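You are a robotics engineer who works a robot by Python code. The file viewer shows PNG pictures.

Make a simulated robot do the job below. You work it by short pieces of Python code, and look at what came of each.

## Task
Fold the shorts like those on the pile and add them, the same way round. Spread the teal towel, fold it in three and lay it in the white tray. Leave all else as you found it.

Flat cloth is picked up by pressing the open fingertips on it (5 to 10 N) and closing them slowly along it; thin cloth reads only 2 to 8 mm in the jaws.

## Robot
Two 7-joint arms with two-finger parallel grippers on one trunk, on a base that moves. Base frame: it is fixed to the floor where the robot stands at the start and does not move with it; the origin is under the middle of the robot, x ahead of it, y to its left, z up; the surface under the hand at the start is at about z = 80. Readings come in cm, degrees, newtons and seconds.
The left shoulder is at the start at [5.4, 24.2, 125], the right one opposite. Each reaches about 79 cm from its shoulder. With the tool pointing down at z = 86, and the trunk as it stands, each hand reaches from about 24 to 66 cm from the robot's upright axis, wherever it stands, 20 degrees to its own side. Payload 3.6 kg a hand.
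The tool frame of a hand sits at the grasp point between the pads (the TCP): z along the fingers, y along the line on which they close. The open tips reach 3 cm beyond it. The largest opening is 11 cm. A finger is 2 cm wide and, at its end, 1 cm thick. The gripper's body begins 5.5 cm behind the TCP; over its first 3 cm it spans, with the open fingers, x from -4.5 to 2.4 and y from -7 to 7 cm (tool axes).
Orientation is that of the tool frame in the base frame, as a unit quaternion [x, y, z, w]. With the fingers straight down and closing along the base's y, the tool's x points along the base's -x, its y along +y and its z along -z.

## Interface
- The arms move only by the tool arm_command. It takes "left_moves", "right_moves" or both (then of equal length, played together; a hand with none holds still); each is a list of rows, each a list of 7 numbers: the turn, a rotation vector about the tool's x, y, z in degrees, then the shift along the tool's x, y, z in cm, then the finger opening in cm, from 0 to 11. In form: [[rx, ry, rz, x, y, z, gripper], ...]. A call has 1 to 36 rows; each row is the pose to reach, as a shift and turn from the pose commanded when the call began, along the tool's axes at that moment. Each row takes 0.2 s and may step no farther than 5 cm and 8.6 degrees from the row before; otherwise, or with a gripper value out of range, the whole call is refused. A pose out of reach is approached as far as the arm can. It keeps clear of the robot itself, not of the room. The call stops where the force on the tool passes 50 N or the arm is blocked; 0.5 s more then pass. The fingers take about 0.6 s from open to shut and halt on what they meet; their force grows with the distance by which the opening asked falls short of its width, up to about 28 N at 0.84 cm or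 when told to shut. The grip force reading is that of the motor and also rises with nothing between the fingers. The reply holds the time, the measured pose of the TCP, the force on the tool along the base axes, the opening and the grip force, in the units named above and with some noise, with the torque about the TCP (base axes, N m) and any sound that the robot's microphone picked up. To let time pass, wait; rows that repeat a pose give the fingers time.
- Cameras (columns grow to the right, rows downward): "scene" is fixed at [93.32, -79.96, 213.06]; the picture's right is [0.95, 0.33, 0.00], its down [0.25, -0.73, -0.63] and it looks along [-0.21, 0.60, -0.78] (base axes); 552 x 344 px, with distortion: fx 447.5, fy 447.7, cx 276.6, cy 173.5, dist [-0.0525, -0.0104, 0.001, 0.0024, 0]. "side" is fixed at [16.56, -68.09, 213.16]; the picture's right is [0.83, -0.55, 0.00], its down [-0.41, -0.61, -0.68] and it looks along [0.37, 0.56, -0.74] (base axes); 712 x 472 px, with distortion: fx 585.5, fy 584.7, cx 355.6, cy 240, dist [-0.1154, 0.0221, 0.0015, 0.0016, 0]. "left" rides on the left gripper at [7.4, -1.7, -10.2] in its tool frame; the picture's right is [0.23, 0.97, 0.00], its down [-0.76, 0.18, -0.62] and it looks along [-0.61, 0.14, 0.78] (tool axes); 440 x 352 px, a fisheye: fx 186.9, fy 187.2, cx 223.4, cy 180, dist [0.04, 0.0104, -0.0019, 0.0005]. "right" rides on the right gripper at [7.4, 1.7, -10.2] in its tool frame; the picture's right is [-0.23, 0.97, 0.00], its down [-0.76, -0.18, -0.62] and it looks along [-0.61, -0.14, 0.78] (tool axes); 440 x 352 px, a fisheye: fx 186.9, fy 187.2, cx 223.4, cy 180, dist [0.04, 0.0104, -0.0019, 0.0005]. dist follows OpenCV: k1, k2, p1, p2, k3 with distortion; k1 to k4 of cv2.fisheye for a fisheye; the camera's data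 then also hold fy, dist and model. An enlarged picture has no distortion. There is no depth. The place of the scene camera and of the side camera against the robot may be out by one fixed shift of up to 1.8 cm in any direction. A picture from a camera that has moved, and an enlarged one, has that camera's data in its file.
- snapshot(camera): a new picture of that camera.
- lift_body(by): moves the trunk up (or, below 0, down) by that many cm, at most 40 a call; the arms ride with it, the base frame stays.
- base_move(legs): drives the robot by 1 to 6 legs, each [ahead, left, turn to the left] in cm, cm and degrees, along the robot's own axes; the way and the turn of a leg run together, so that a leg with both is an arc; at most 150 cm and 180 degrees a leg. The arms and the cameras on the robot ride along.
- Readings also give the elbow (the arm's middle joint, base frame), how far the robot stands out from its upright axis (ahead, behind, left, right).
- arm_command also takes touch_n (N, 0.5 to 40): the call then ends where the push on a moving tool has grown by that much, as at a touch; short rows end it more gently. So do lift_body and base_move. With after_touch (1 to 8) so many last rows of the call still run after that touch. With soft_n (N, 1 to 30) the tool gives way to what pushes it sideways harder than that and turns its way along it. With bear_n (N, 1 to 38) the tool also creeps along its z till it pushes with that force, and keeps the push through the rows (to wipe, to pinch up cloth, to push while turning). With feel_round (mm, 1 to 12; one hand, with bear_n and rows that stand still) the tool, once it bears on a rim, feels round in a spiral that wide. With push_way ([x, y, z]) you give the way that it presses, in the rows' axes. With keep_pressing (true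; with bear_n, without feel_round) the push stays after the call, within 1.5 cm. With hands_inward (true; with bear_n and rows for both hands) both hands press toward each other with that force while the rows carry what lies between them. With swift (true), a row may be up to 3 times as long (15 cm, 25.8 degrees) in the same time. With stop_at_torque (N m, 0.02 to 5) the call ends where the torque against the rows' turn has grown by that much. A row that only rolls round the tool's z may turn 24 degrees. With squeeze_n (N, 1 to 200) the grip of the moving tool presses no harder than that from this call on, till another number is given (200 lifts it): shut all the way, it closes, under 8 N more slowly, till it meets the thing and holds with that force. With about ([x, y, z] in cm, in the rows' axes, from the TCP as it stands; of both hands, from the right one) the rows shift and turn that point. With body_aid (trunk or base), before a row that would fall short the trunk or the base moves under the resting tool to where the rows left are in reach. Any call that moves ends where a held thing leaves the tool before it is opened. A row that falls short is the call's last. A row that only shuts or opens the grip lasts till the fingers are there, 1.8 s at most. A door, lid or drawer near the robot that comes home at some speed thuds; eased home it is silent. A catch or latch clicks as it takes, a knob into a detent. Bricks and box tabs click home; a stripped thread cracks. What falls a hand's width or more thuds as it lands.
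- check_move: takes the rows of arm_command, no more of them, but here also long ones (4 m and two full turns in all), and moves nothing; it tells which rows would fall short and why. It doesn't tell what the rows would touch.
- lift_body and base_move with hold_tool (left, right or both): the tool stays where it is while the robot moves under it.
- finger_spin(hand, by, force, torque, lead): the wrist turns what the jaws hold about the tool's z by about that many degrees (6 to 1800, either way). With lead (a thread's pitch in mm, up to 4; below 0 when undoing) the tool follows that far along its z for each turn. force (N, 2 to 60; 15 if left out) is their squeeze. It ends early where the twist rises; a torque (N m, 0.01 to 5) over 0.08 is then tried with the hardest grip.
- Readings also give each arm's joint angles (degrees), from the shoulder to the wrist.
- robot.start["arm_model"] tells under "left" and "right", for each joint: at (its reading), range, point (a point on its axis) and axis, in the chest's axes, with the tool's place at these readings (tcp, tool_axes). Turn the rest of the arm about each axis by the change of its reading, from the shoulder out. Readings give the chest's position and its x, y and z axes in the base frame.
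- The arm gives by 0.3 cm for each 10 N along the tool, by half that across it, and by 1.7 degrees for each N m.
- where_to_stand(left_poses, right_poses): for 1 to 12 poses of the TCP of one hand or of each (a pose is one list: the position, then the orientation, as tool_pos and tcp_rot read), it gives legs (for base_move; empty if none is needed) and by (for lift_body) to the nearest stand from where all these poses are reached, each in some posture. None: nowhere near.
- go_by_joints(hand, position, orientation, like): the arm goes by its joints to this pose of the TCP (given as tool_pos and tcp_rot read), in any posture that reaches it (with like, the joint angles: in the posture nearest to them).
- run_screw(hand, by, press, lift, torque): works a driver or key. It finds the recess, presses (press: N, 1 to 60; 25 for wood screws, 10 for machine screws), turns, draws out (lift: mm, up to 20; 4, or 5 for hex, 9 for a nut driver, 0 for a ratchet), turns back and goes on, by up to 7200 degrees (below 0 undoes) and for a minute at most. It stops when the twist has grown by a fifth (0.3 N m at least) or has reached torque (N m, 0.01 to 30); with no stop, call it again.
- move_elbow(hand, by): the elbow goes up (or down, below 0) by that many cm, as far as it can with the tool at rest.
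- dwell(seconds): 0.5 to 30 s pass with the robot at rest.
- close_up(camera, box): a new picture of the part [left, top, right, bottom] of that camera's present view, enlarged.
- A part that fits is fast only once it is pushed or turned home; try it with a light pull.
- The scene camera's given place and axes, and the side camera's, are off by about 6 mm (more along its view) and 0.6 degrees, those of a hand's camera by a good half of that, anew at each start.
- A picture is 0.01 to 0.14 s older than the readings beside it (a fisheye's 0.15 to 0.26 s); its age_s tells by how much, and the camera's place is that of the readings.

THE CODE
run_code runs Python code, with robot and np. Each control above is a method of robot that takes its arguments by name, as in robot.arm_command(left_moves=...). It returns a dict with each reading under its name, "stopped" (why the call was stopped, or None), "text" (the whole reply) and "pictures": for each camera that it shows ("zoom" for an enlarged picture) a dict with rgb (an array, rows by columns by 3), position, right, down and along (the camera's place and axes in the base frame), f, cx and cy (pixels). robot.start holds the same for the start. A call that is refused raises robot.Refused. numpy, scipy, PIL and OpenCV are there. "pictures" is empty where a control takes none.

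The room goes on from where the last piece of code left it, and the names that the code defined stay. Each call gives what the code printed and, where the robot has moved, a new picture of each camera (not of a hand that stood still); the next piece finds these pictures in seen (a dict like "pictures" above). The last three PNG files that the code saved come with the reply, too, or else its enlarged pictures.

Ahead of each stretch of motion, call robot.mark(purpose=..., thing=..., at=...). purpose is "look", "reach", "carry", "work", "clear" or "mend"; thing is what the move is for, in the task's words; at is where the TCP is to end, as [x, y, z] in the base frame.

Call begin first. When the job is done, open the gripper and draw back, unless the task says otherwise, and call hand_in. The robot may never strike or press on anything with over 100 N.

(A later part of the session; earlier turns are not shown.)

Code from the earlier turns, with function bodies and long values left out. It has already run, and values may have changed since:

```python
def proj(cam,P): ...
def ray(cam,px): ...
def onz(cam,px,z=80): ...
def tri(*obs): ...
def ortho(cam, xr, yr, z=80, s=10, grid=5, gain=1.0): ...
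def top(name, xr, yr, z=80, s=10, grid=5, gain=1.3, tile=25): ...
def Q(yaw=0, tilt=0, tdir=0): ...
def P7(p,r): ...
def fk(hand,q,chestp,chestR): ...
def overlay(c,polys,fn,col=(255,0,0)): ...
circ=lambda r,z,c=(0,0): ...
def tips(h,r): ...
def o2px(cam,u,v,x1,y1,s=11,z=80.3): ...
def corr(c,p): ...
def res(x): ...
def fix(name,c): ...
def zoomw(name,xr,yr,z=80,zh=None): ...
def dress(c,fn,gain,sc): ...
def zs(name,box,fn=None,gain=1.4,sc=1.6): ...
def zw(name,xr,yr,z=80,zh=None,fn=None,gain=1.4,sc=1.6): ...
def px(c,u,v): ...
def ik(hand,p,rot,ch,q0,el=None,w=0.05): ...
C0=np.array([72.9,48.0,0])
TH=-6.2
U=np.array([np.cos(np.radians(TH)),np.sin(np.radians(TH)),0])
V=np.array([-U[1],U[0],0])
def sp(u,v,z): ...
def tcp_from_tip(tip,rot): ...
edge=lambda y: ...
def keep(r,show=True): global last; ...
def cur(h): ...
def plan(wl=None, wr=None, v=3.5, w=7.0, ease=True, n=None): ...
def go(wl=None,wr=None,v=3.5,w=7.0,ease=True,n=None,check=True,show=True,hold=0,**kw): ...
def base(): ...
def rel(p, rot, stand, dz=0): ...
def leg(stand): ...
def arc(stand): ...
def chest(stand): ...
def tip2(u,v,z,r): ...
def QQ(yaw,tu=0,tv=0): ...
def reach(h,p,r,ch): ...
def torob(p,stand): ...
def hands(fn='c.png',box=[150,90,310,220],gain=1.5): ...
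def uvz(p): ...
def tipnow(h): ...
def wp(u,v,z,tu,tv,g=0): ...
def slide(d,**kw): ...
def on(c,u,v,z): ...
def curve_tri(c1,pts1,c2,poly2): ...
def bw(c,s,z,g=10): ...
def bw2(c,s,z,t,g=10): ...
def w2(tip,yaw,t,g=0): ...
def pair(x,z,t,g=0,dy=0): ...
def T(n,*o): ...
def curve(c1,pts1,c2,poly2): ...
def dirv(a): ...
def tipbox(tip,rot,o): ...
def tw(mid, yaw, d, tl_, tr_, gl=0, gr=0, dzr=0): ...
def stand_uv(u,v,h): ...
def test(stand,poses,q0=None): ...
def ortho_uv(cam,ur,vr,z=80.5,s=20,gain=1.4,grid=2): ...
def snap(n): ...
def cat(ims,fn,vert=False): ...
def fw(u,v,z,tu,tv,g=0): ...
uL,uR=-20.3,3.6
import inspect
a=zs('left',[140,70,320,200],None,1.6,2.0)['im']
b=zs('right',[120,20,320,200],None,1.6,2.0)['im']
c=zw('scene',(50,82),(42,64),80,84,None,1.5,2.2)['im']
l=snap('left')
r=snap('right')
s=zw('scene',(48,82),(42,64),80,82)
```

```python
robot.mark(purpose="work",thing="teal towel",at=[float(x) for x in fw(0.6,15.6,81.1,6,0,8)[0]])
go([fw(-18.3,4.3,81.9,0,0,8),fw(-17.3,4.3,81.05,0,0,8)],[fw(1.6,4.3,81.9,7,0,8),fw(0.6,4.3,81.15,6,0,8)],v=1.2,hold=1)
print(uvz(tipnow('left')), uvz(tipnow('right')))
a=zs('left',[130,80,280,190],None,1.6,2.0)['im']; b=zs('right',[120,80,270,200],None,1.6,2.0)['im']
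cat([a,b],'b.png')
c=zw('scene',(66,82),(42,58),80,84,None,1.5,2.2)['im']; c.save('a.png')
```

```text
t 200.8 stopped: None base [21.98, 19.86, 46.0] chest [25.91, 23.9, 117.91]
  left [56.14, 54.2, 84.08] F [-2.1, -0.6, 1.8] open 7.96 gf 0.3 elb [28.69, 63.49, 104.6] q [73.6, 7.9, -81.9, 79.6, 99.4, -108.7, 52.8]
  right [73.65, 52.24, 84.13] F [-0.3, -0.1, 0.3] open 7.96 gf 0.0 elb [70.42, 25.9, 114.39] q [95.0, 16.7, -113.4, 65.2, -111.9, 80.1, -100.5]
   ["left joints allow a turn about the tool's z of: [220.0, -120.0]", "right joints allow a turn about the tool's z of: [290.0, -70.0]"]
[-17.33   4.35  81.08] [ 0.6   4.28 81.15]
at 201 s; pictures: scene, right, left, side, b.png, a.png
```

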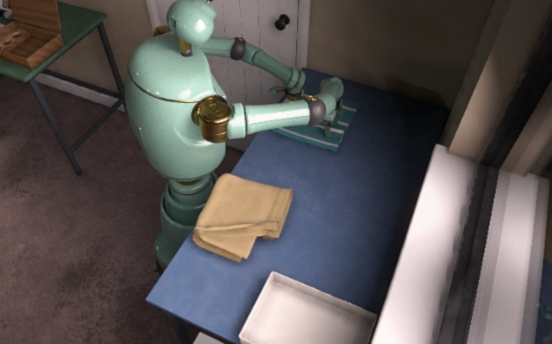

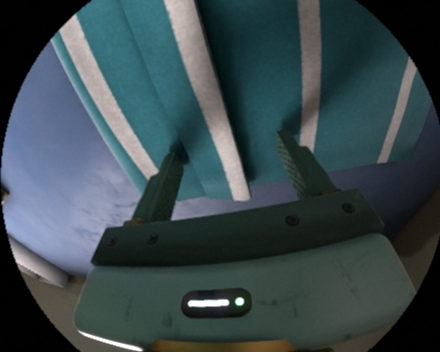

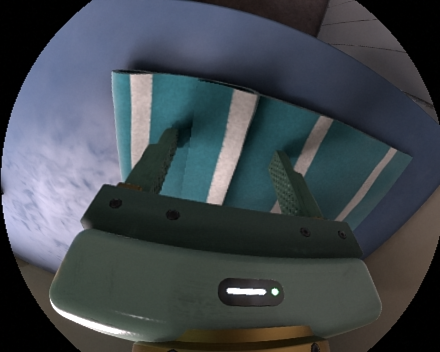

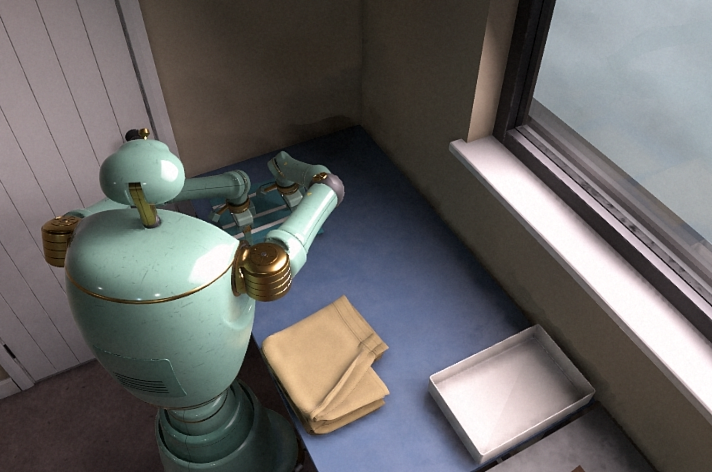

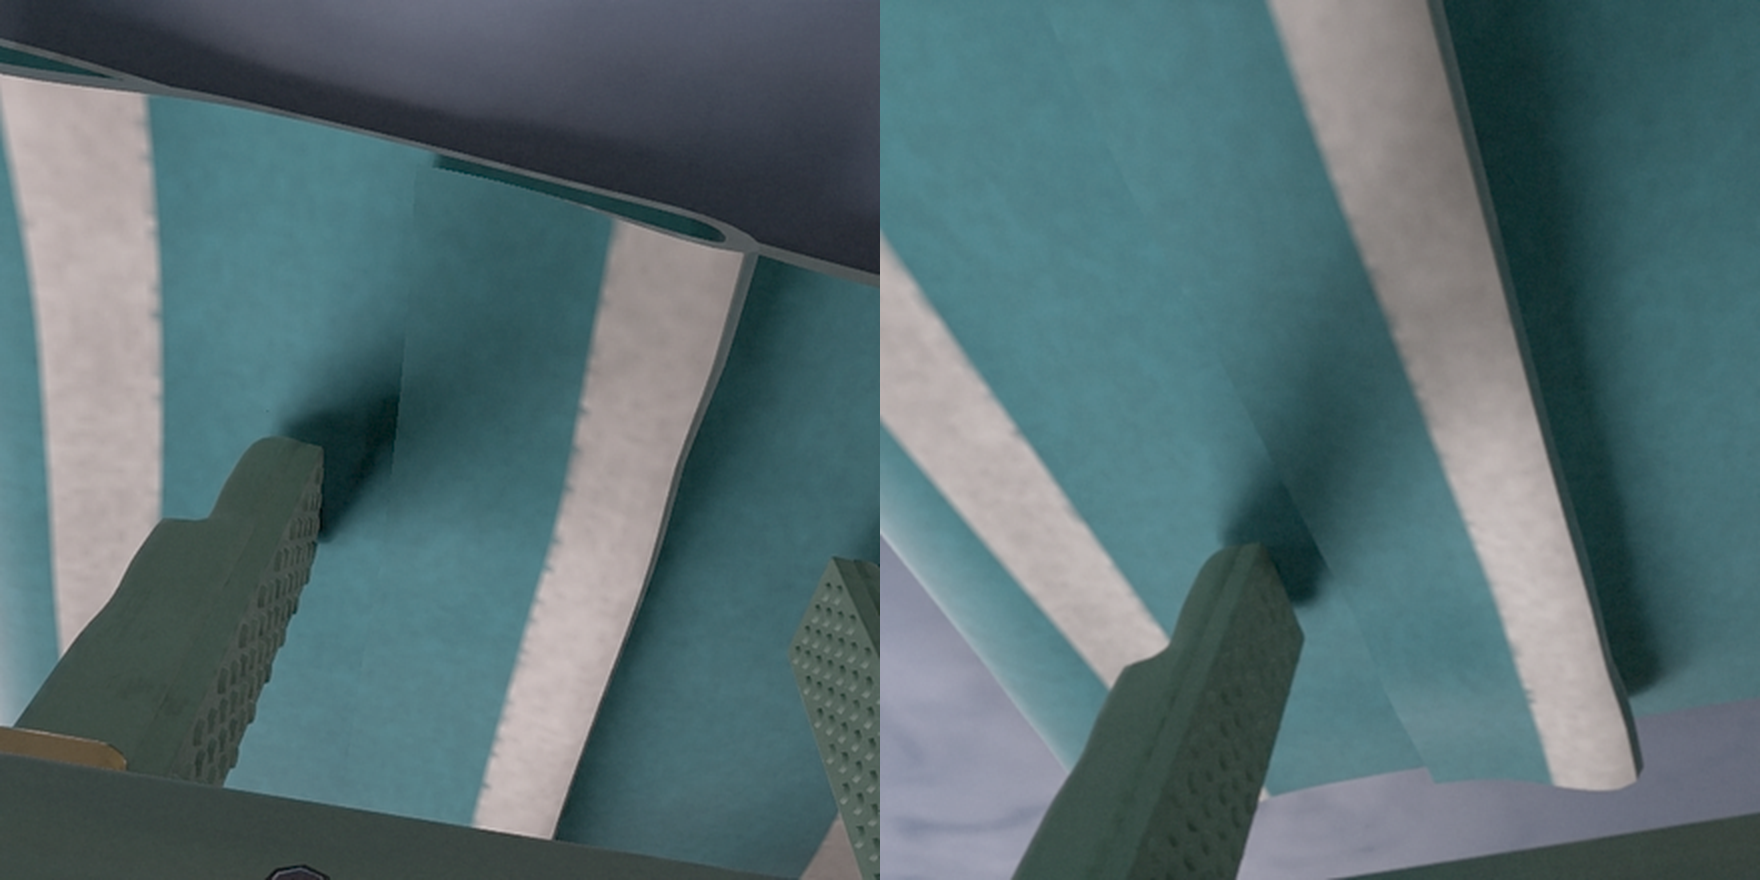

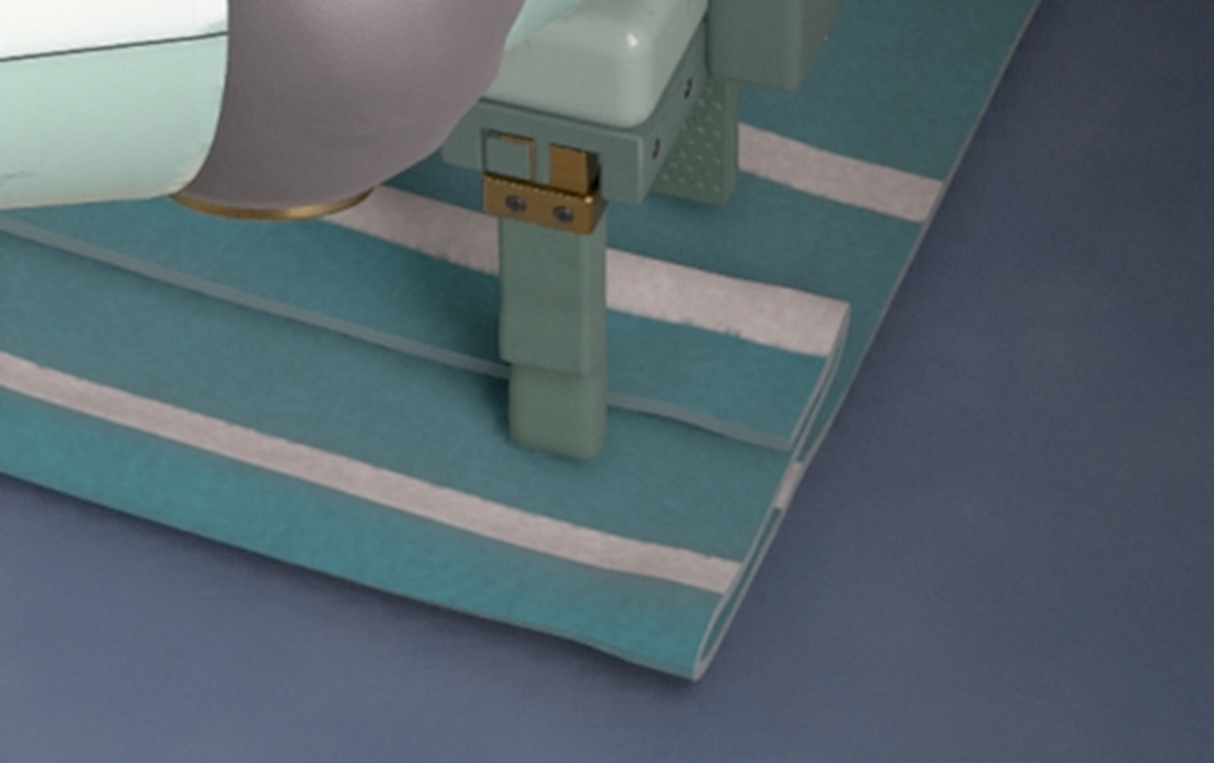

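```python
slide(6.5*V)
print(uvz(tipnow('left')), uvz(tipnow('right')))
a=zs('left',[110,60,320,200],None,1.6,2.0)['im']; b=zs('right',[100,30,310,210],None,1.6,2.0)['im']
cat([a,b],'b.png')
c=zw('scene',(52,82),(42,68),80,84,None,1.5,2.2)['im']; c.save('a.png')
```

```text
t 202.3 stopped: None base [22.9, 26.49, 46.0] chest [26.72, 30.44, 117.92]
  left [56.95, 60.72, 84.09] F [-1.4, -0.3, 1.8] open 7.96 gf 0.1 elb [29.52, 70.1, 104.6] q [73.6, 7.8, -81.9, 79.5, 99.4, -108.7, 52.7]
  right [74.44, 58.76, 84.2] F [-0.7, -0.5, 0.4] open 7.96 gf 0.0 elb [71.19, 32.51, 114.4] q [95.0, 16.7, -113.5, 65.2, -111.9, 80.1, -100.5]
[-17.22  10.92  81.09] [ 0.68 10.84 81.22]
at 202 s; pictures: scene, right, left, side, b.png, a.png
```

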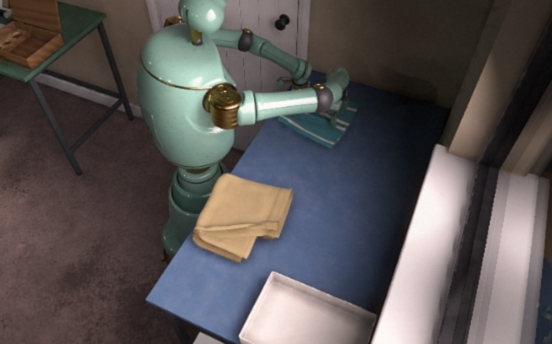

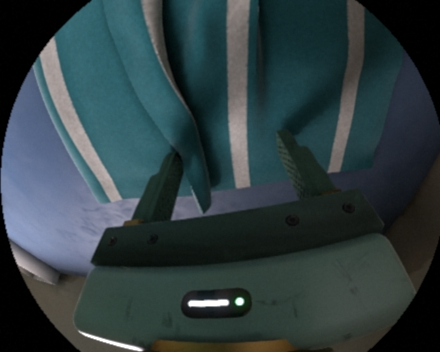

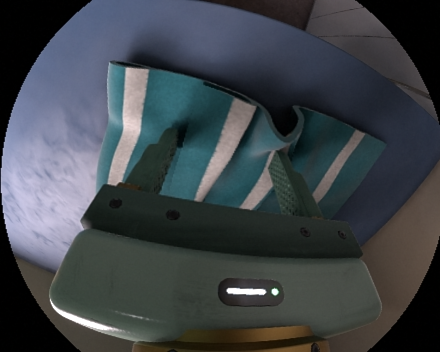

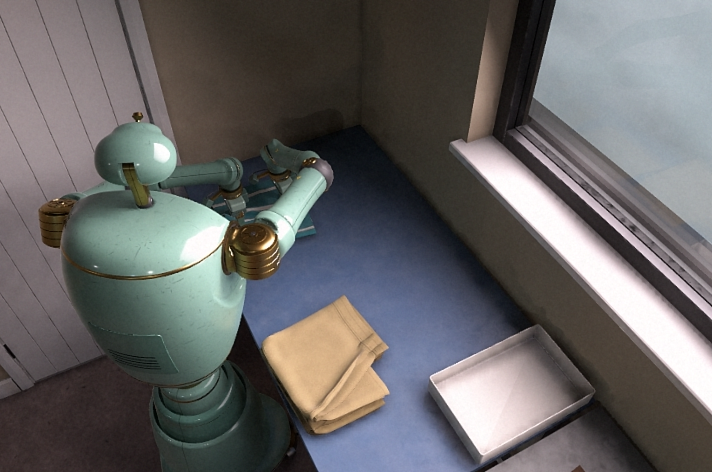

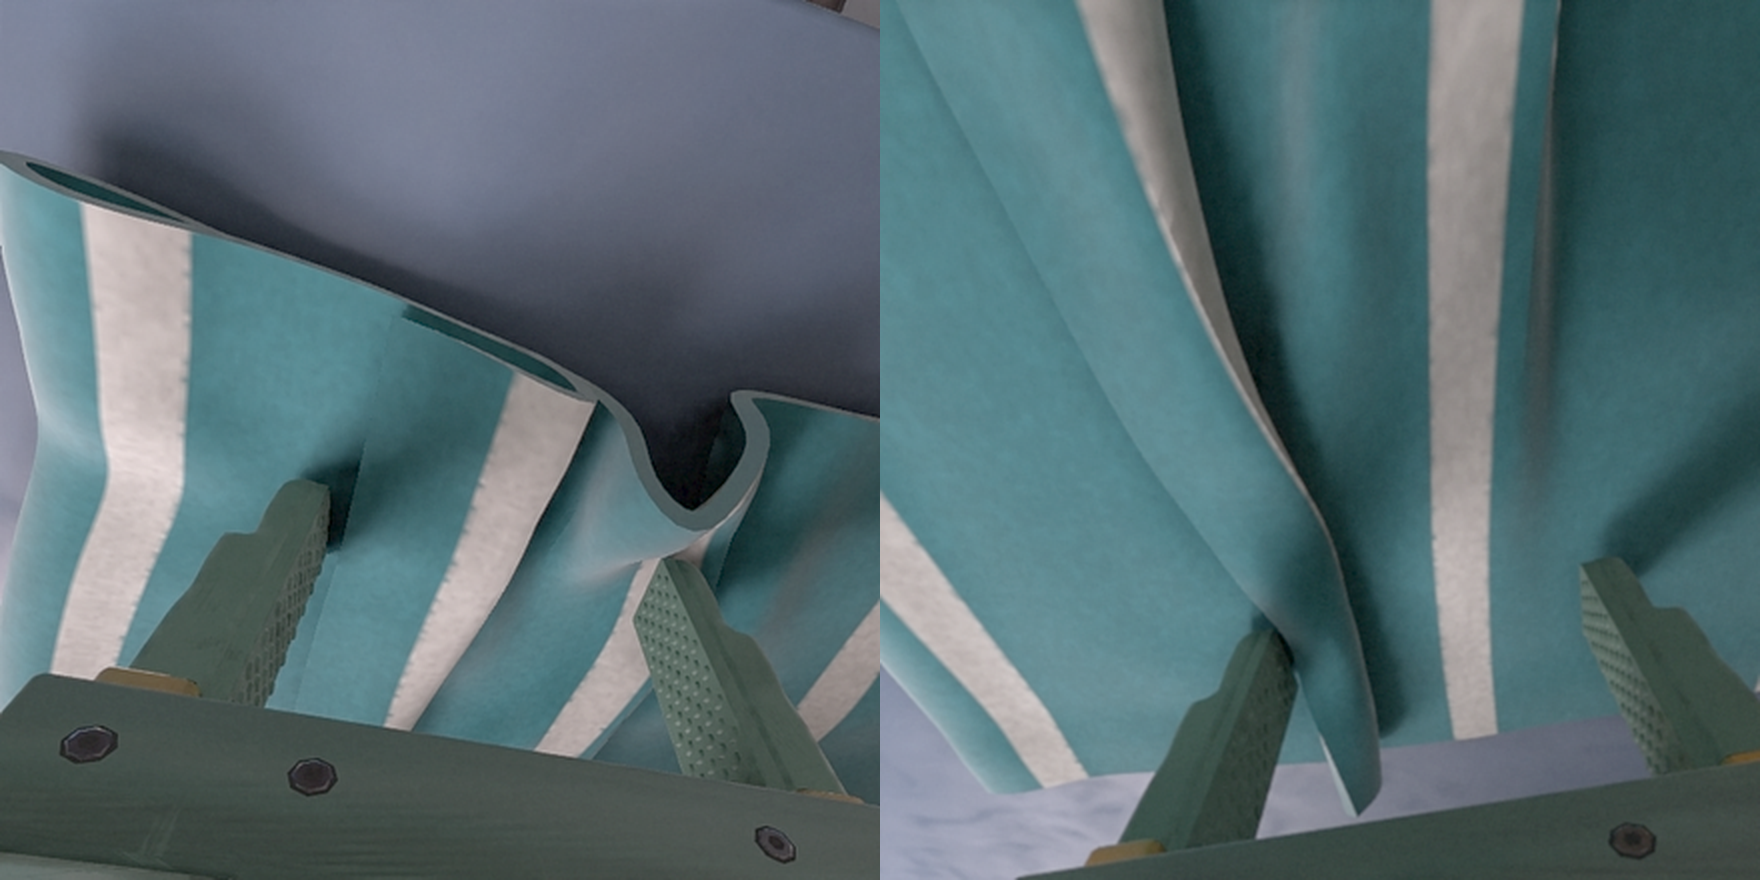

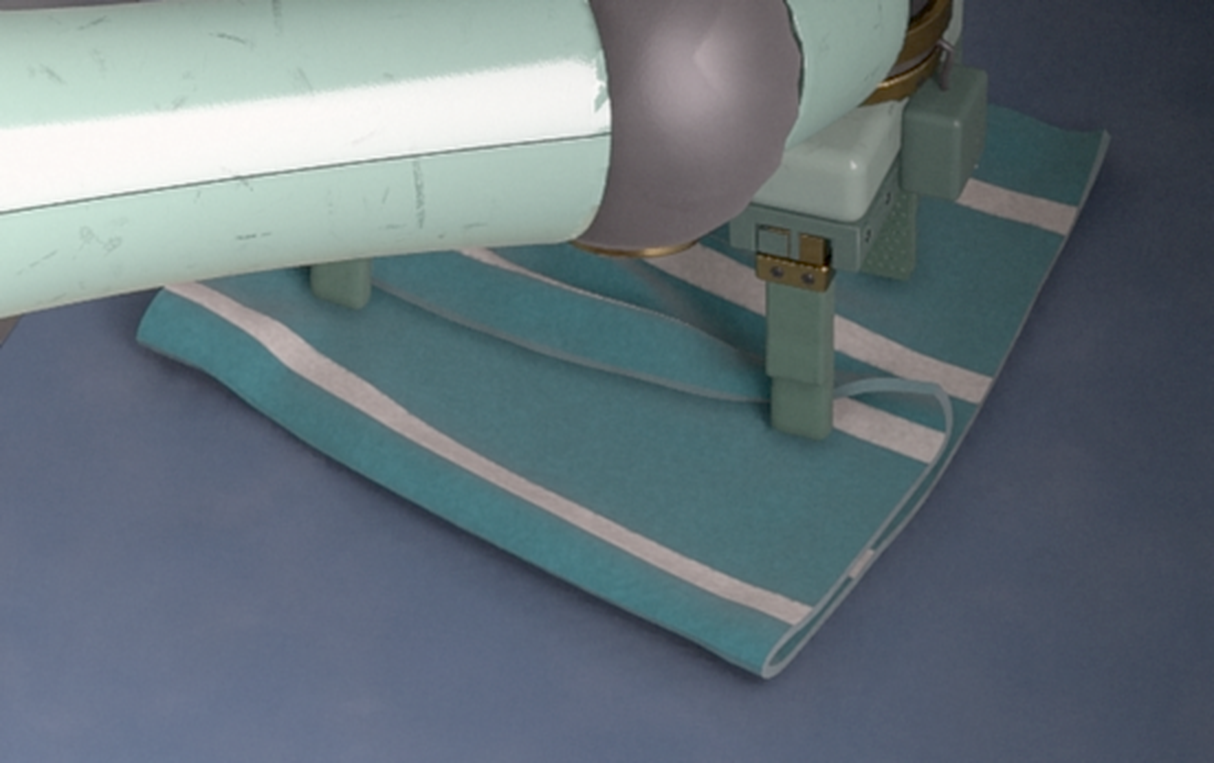

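```python
robot.mark(purpose="mend",thing="teal towel",at=[float(x) for x in fw(-17.3,4.3,81.02,0,0,8)[0]])
go([fw(-17.25,10.0,81.02,0,0,8),fw(-17.3,4.3,81.02,0,0,8)],None,v=1.0)
print(uvz(tipnow('left')), uvz(tipnow('right')))
a=zs('left',[100,50,400,200],None,1.6,2.0)['im']; b=zs('right',[100,10,310,210],None,1.6,2.0)['im']
cat([a,b],'b.png')
c=zw('scene',(52,82),(42,68),80,84,None,1.5,2.2)['im']; c.save('a.png')
```

```text
t 204.7 stopped: None base [22.9, 26.47, 46.0] chest [26.72, 30.49, 117.91]
  left [56.14, 54.21, 84.0] F [-1.1, 0.2, 2.1] open 7.96 gf 0.1 elb [30.9, 68.5, 104.19] q [73.2, 4.0, -85.9, 85.8, 99.4, -109.6, 64.1]
  right [74.43, 58.79, 84.16] F [-0.4, -0.1, 0.4] open 7.96 gf 0.0 elb [71.19, 32.51, 114.4] q [95.0, 16.7, -113.4, 65.2, -111.9, 80.0, -100.5]
   ["left joints allow a turn about the tool's z of: [240.0, -110.0]"]
[-17.33   4.37  81.  ] [ 0.67 10.87 81.18]
at 205 s; pictures: scene, left, side, b.png, a.png
```

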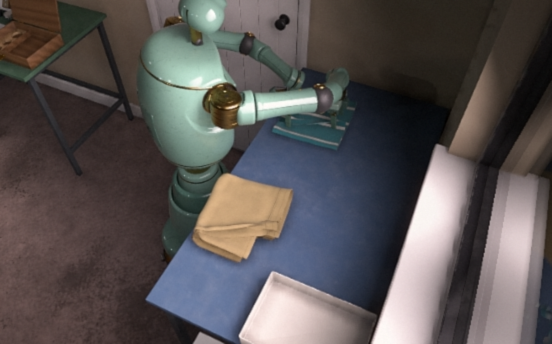

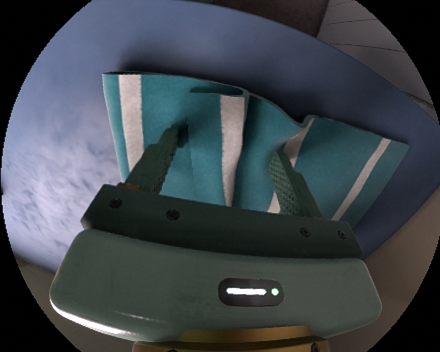

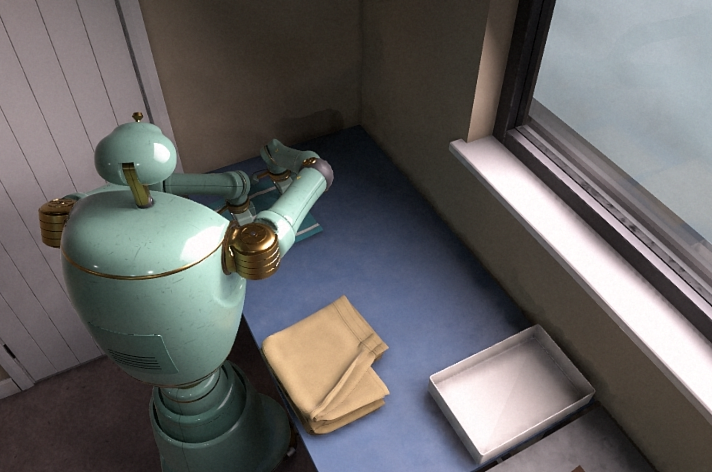

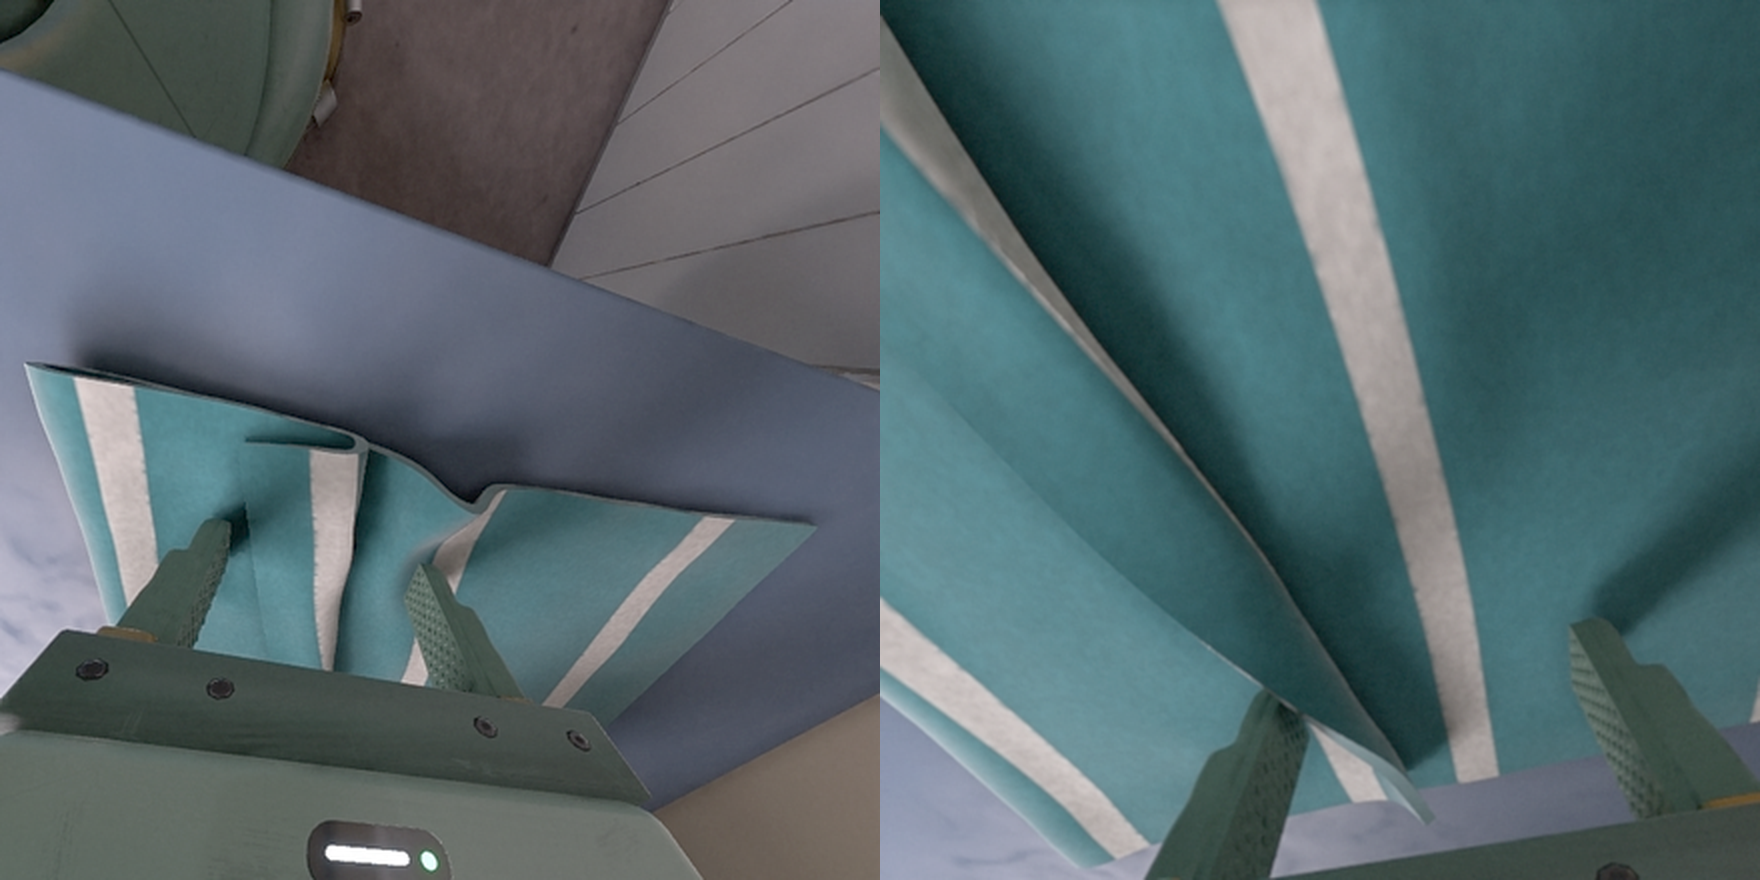

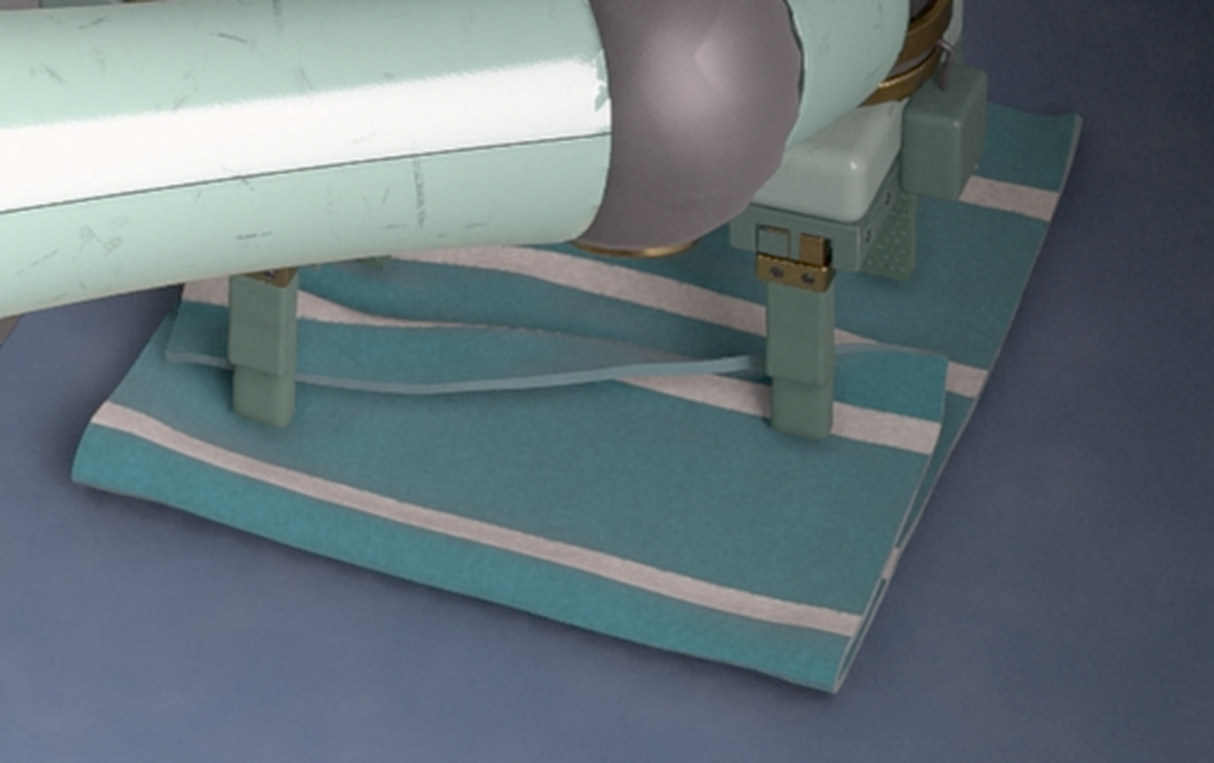

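```python
robot.mark(purpose="work",thing="teal towel",at=[float(x) for x in fw(-17.3,11.0,81.95,0,8,8)[0]])
go([fw(-17.3,4.3,81.7,0,4,8),fw(-17.3,5.2,81.95,0,8,8),fw(-17.3,11.2,81.95,0,8,8)],None,v=1.2,w=4)
print(uvz(tipnow('left')), uvz(tipnow('right')))
a=zs('left',[100,50,400,200],None,1.6,2.0)['im']; b=zs('right',[100,10,310,210],None,1.6,2.0)['im']
cat([a,b],'b.png')
c=zw('scene',(52,82),(42,68),80,84,None,1.5,2.2)['im']; c.save('a.png')
```

```text
t 207.5 stopped: None base [22.9, 26.47, 46.0] chest [26.72, 30.49, 117.91]
  left [56.87, 60.57, 84.94] F [-1.8, -0.5, 1.2] open 7.96 gf 0.0 elb [30.39, 70.1, 105.88] q [76.6, 6.7, -86.5, 82.9, 97.2, -111.4, 60.1]
  right [74.44, 58.79, 84.17] F [-0.8, -0.1, 0.1] open 7.96 gf 0.0 elb [71.19, 32.51, 114.4] q [95.0, 16.7, -113.4, 65.2, -111.9, 80.0, -100.5]
   ["left joints allow a turn about the tool's z of: [230.0, -110.0]"]
[-17.3   11.17  81.97] [ 0.68 10.87 81.19]
at 207 s; pictures: scene, left, side, b.png, a.png
```

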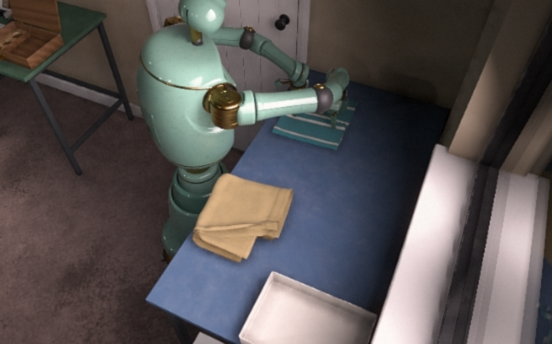

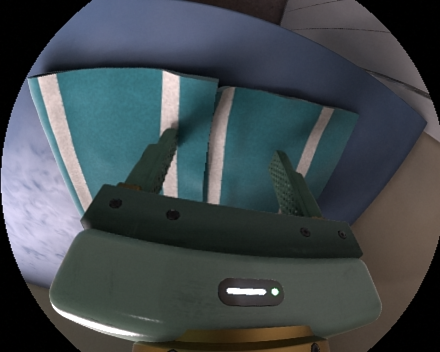

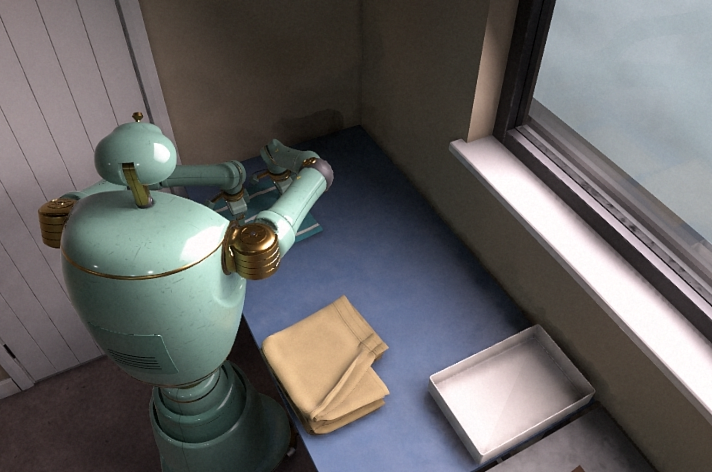

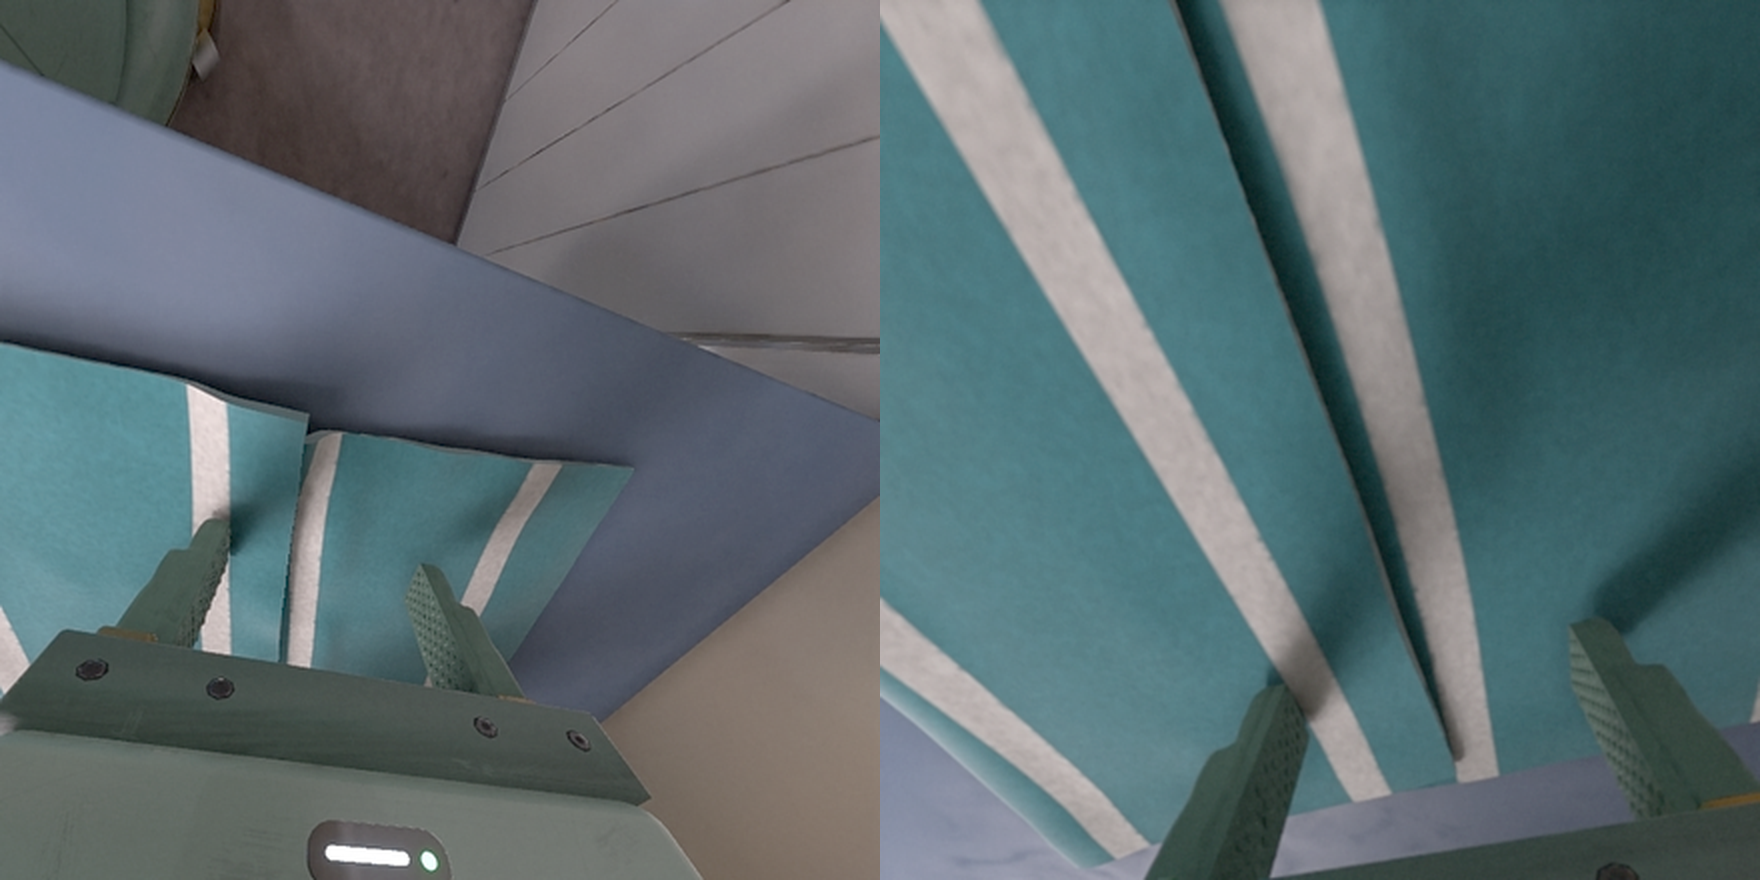

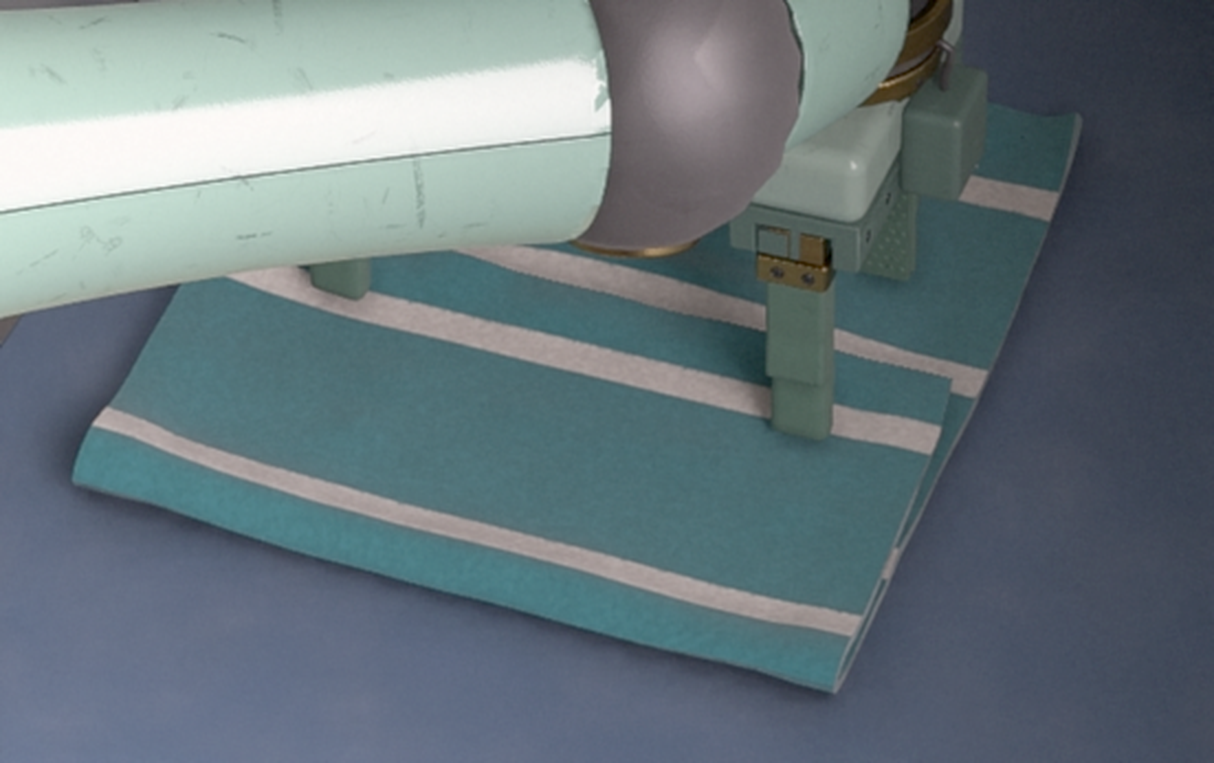

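```python
l=snap('left'); r=snap('right')
cat([ortho_uv(l,(-28,10),(-9,31),80.7,22),ortho_uv(r,(-28,10),(-9,31),80.7,22)],'a.png')
s=zw('scene',(46,84),(40,80),80,82); s2=zw('side',(46,84),(40,80),80,82)
cat([ortho_uv(s,(-28,10),(-9,31),80.7,22),ortho_uv(s2,(-28,10),(-9,31),80.7,22)],'b.png')
```

```text
at 207 s; pictures: a.png, b.png
```

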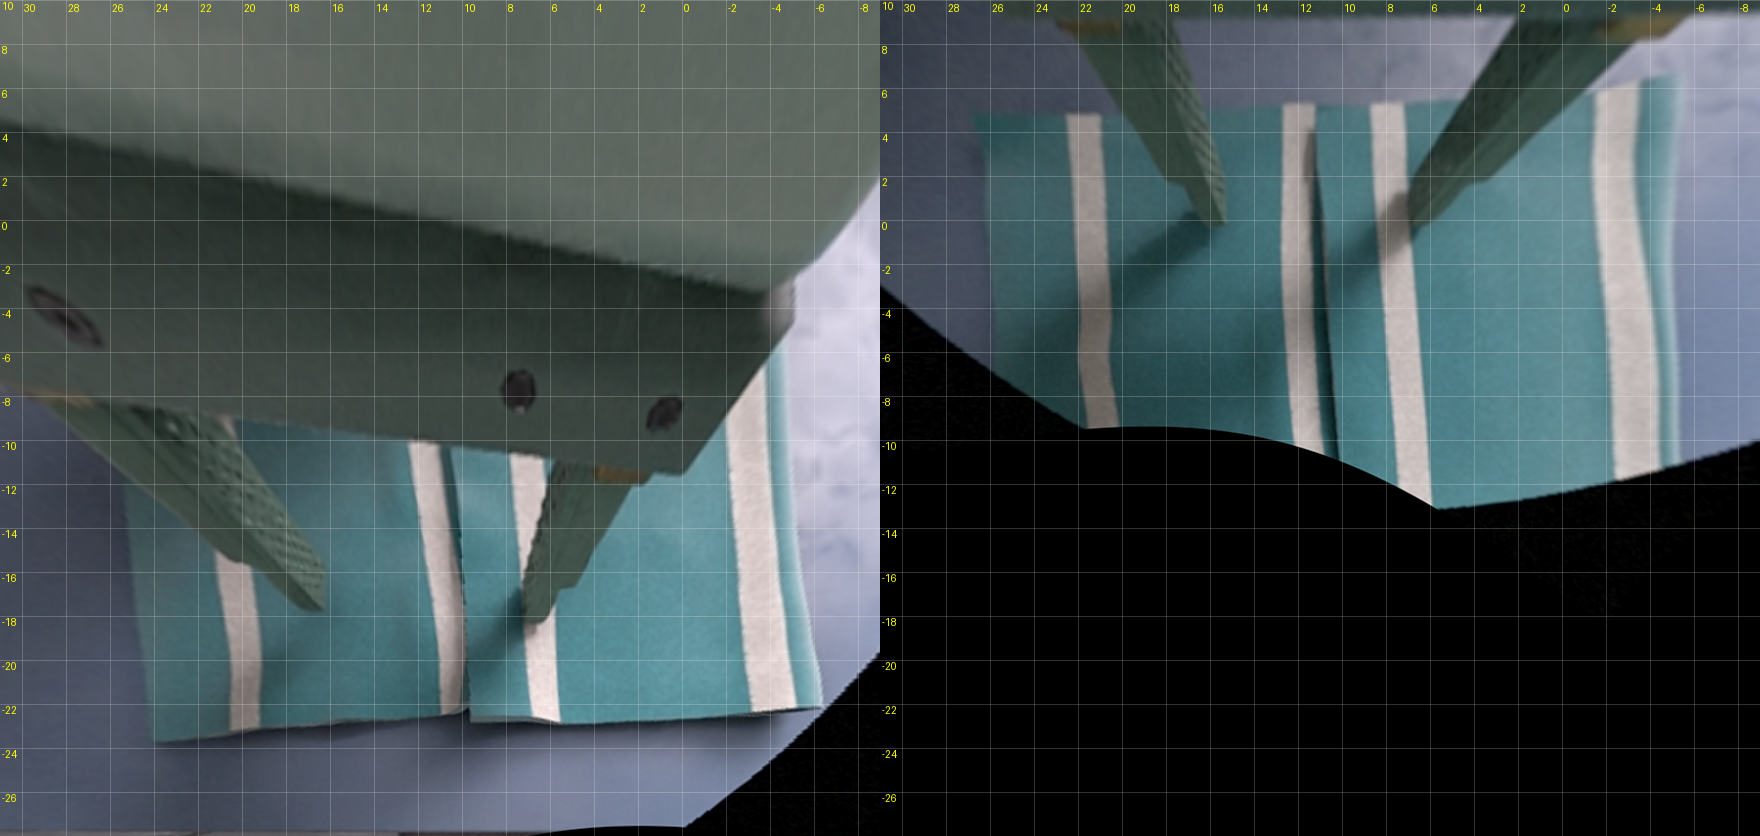

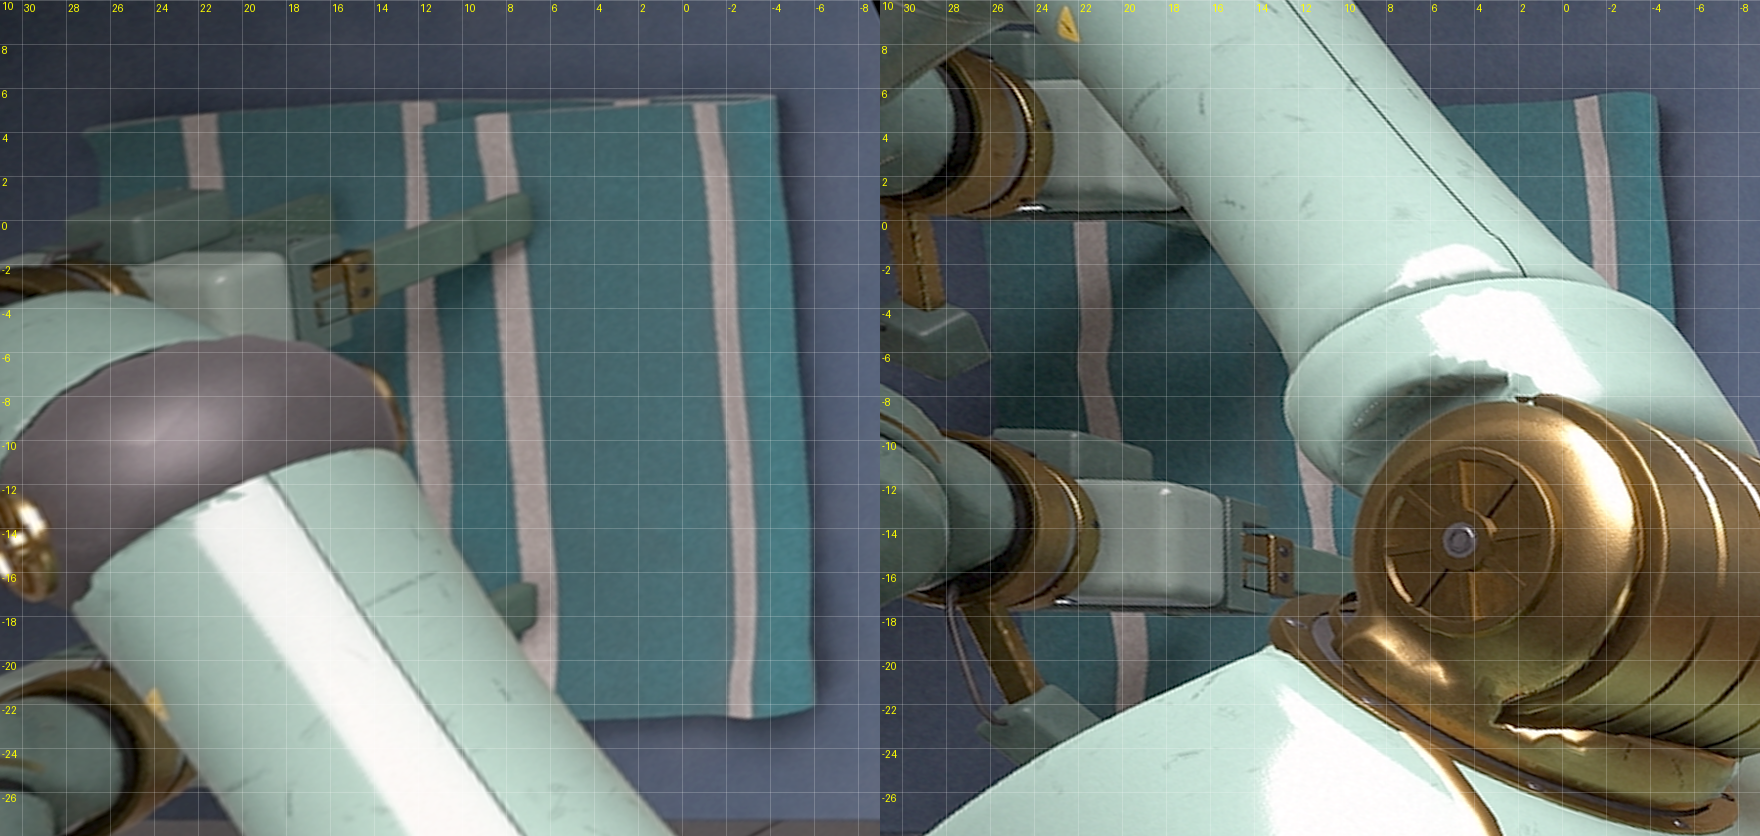

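```python
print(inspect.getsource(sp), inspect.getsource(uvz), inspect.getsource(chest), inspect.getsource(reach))
OLD=(C0.copy(),U.copy(),V.copy(),TH)
def setframe(c,th):
    global C0,U,V,TH
    C0=np.array([c[0],c[1],0.]); TH=th; U=dirv(th); V=dirv(th+90)
def stand_old(u,v,h): p=OLD[0]+u*OLD[1]+v*OLD[2]; return (p[0],p[1],h)
print(C0,U,V,dirv(TH))
setframe(sp(-8.7,10.6,0),-2.5); print(C0,U,V)
print(uvz(tipnow('left')), uvz(tipnow('right')))
knob=np.array([38.8,89.9,102])
def segd(p,a,b):
    t=np.clip(np.dot(p-a,b-a)/np.dot(b-a,b-a),0,1); return np.linalg.norm(p-a-t*(b-a))
for st,tu in ((stand_old(-47.4,-15,46),8),(stand_old(-46,-16,46),8),(stand_old(-45.5,-17,48),10),(stand_old(-45.5,-19,48),12)):
    print(np.round(st,1),tu)
    P=[(fw(-10.4,12,80.5,0,0),fw(10.3,12.6,80.5,tu,0)),(fw(-10.4,7,87,0,0),fw(10.3,7,87,tu,0)),(fw(-10.4,0,92,0,0),fw(10.3,0,92,tu,0))]
    q=test(st,P[:1]); ch=chest(st)
    _,e,pts=ik('left',P[0][0][0],P[0][0][1],ch,q['left']); print('   knob dist',round(segd(knob,pts[3],pts[5]),1))
    test(st,P[1:],q)
```

```text
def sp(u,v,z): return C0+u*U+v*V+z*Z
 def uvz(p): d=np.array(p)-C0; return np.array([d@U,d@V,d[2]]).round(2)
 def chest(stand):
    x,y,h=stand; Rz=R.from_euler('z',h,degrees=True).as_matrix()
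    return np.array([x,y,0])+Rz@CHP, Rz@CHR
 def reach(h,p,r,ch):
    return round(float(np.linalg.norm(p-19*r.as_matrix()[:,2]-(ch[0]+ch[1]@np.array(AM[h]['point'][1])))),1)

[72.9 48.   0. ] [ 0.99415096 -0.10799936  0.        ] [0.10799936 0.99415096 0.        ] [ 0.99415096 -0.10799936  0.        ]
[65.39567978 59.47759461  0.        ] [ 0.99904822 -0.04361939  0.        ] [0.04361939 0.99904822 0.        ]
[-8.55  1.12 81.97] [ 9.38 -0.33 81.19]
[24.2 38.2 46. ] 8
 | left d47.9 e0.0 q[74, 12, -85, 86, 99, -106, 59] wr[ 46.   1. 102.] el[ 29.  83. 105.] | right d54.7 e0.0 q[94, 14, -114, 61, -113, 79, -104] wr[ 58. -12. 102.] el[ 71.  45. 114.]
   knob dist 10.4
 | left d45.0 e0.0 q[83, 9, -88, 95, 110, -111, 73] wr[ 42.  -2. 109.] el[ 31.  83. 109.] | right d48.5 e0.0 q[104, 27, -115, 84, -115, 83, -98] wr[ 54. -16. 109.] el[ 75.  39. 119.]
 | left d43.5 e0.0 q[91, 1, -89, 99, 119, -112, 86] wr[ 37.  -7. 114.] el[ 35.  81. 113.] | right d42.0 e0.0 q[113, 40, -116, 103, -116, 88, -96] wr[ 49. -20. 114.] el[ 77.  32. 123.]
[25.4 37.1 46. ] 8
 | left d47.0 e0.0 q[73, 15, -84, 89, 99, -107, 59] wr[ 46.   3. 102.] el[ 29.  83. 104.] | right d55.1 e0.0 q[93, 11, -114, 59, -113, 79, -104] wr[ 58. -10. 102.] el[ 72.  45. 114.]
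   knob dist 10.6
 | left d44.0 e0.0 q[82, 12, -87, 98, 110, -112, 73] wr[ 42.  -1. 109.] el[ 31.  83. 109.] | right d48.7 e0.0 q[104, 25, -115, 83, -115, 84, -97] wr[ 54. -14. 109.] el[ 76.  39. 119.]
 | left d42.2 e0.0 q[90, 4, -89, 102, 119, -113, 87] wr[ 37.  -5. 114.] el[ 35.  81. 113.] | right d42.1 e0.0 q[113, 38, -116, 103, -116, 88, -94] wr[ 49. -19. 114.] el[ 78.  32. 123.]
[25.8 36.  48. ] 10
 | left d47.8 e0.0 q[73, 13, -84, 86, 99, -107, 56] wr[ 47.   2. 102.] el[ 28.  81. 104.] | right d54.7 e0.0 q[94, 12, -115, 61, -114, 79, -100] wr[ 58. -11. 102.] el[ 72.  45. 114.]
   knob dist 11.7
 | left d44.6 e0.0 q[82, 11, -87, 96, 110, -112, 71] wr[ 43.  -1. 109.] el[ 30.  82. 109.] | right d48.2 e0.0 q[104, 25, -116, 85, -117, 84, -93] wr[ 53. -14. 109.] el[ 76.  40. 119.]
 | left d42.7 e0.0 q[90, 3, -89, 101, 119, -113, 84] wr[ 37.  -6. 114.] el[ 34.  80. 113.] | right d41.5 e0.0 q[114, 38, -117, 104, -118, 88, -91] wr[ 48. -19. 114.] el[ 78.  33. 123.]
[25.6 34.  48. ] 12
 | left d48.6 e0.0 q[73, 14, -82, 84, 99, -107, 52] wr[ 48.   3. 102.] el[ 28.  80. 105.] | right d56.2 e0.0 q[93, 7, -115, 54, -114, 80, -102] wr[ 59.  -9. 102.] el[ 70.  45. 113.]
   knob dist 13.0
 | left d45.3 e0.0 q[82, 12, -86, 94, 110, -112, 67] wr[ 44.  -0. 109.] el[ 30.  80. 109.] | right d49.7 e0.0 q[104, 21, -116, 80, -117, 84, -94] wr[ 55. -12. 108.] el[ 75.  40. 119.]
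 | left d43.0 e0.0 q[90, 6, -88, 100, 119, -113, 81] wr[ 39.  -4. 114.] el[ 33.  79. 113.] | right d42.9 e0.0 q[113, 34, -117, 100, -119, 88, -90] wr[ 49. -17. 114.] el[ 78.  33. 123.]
at 207 s; pictures: none, as the robot has not moved
```

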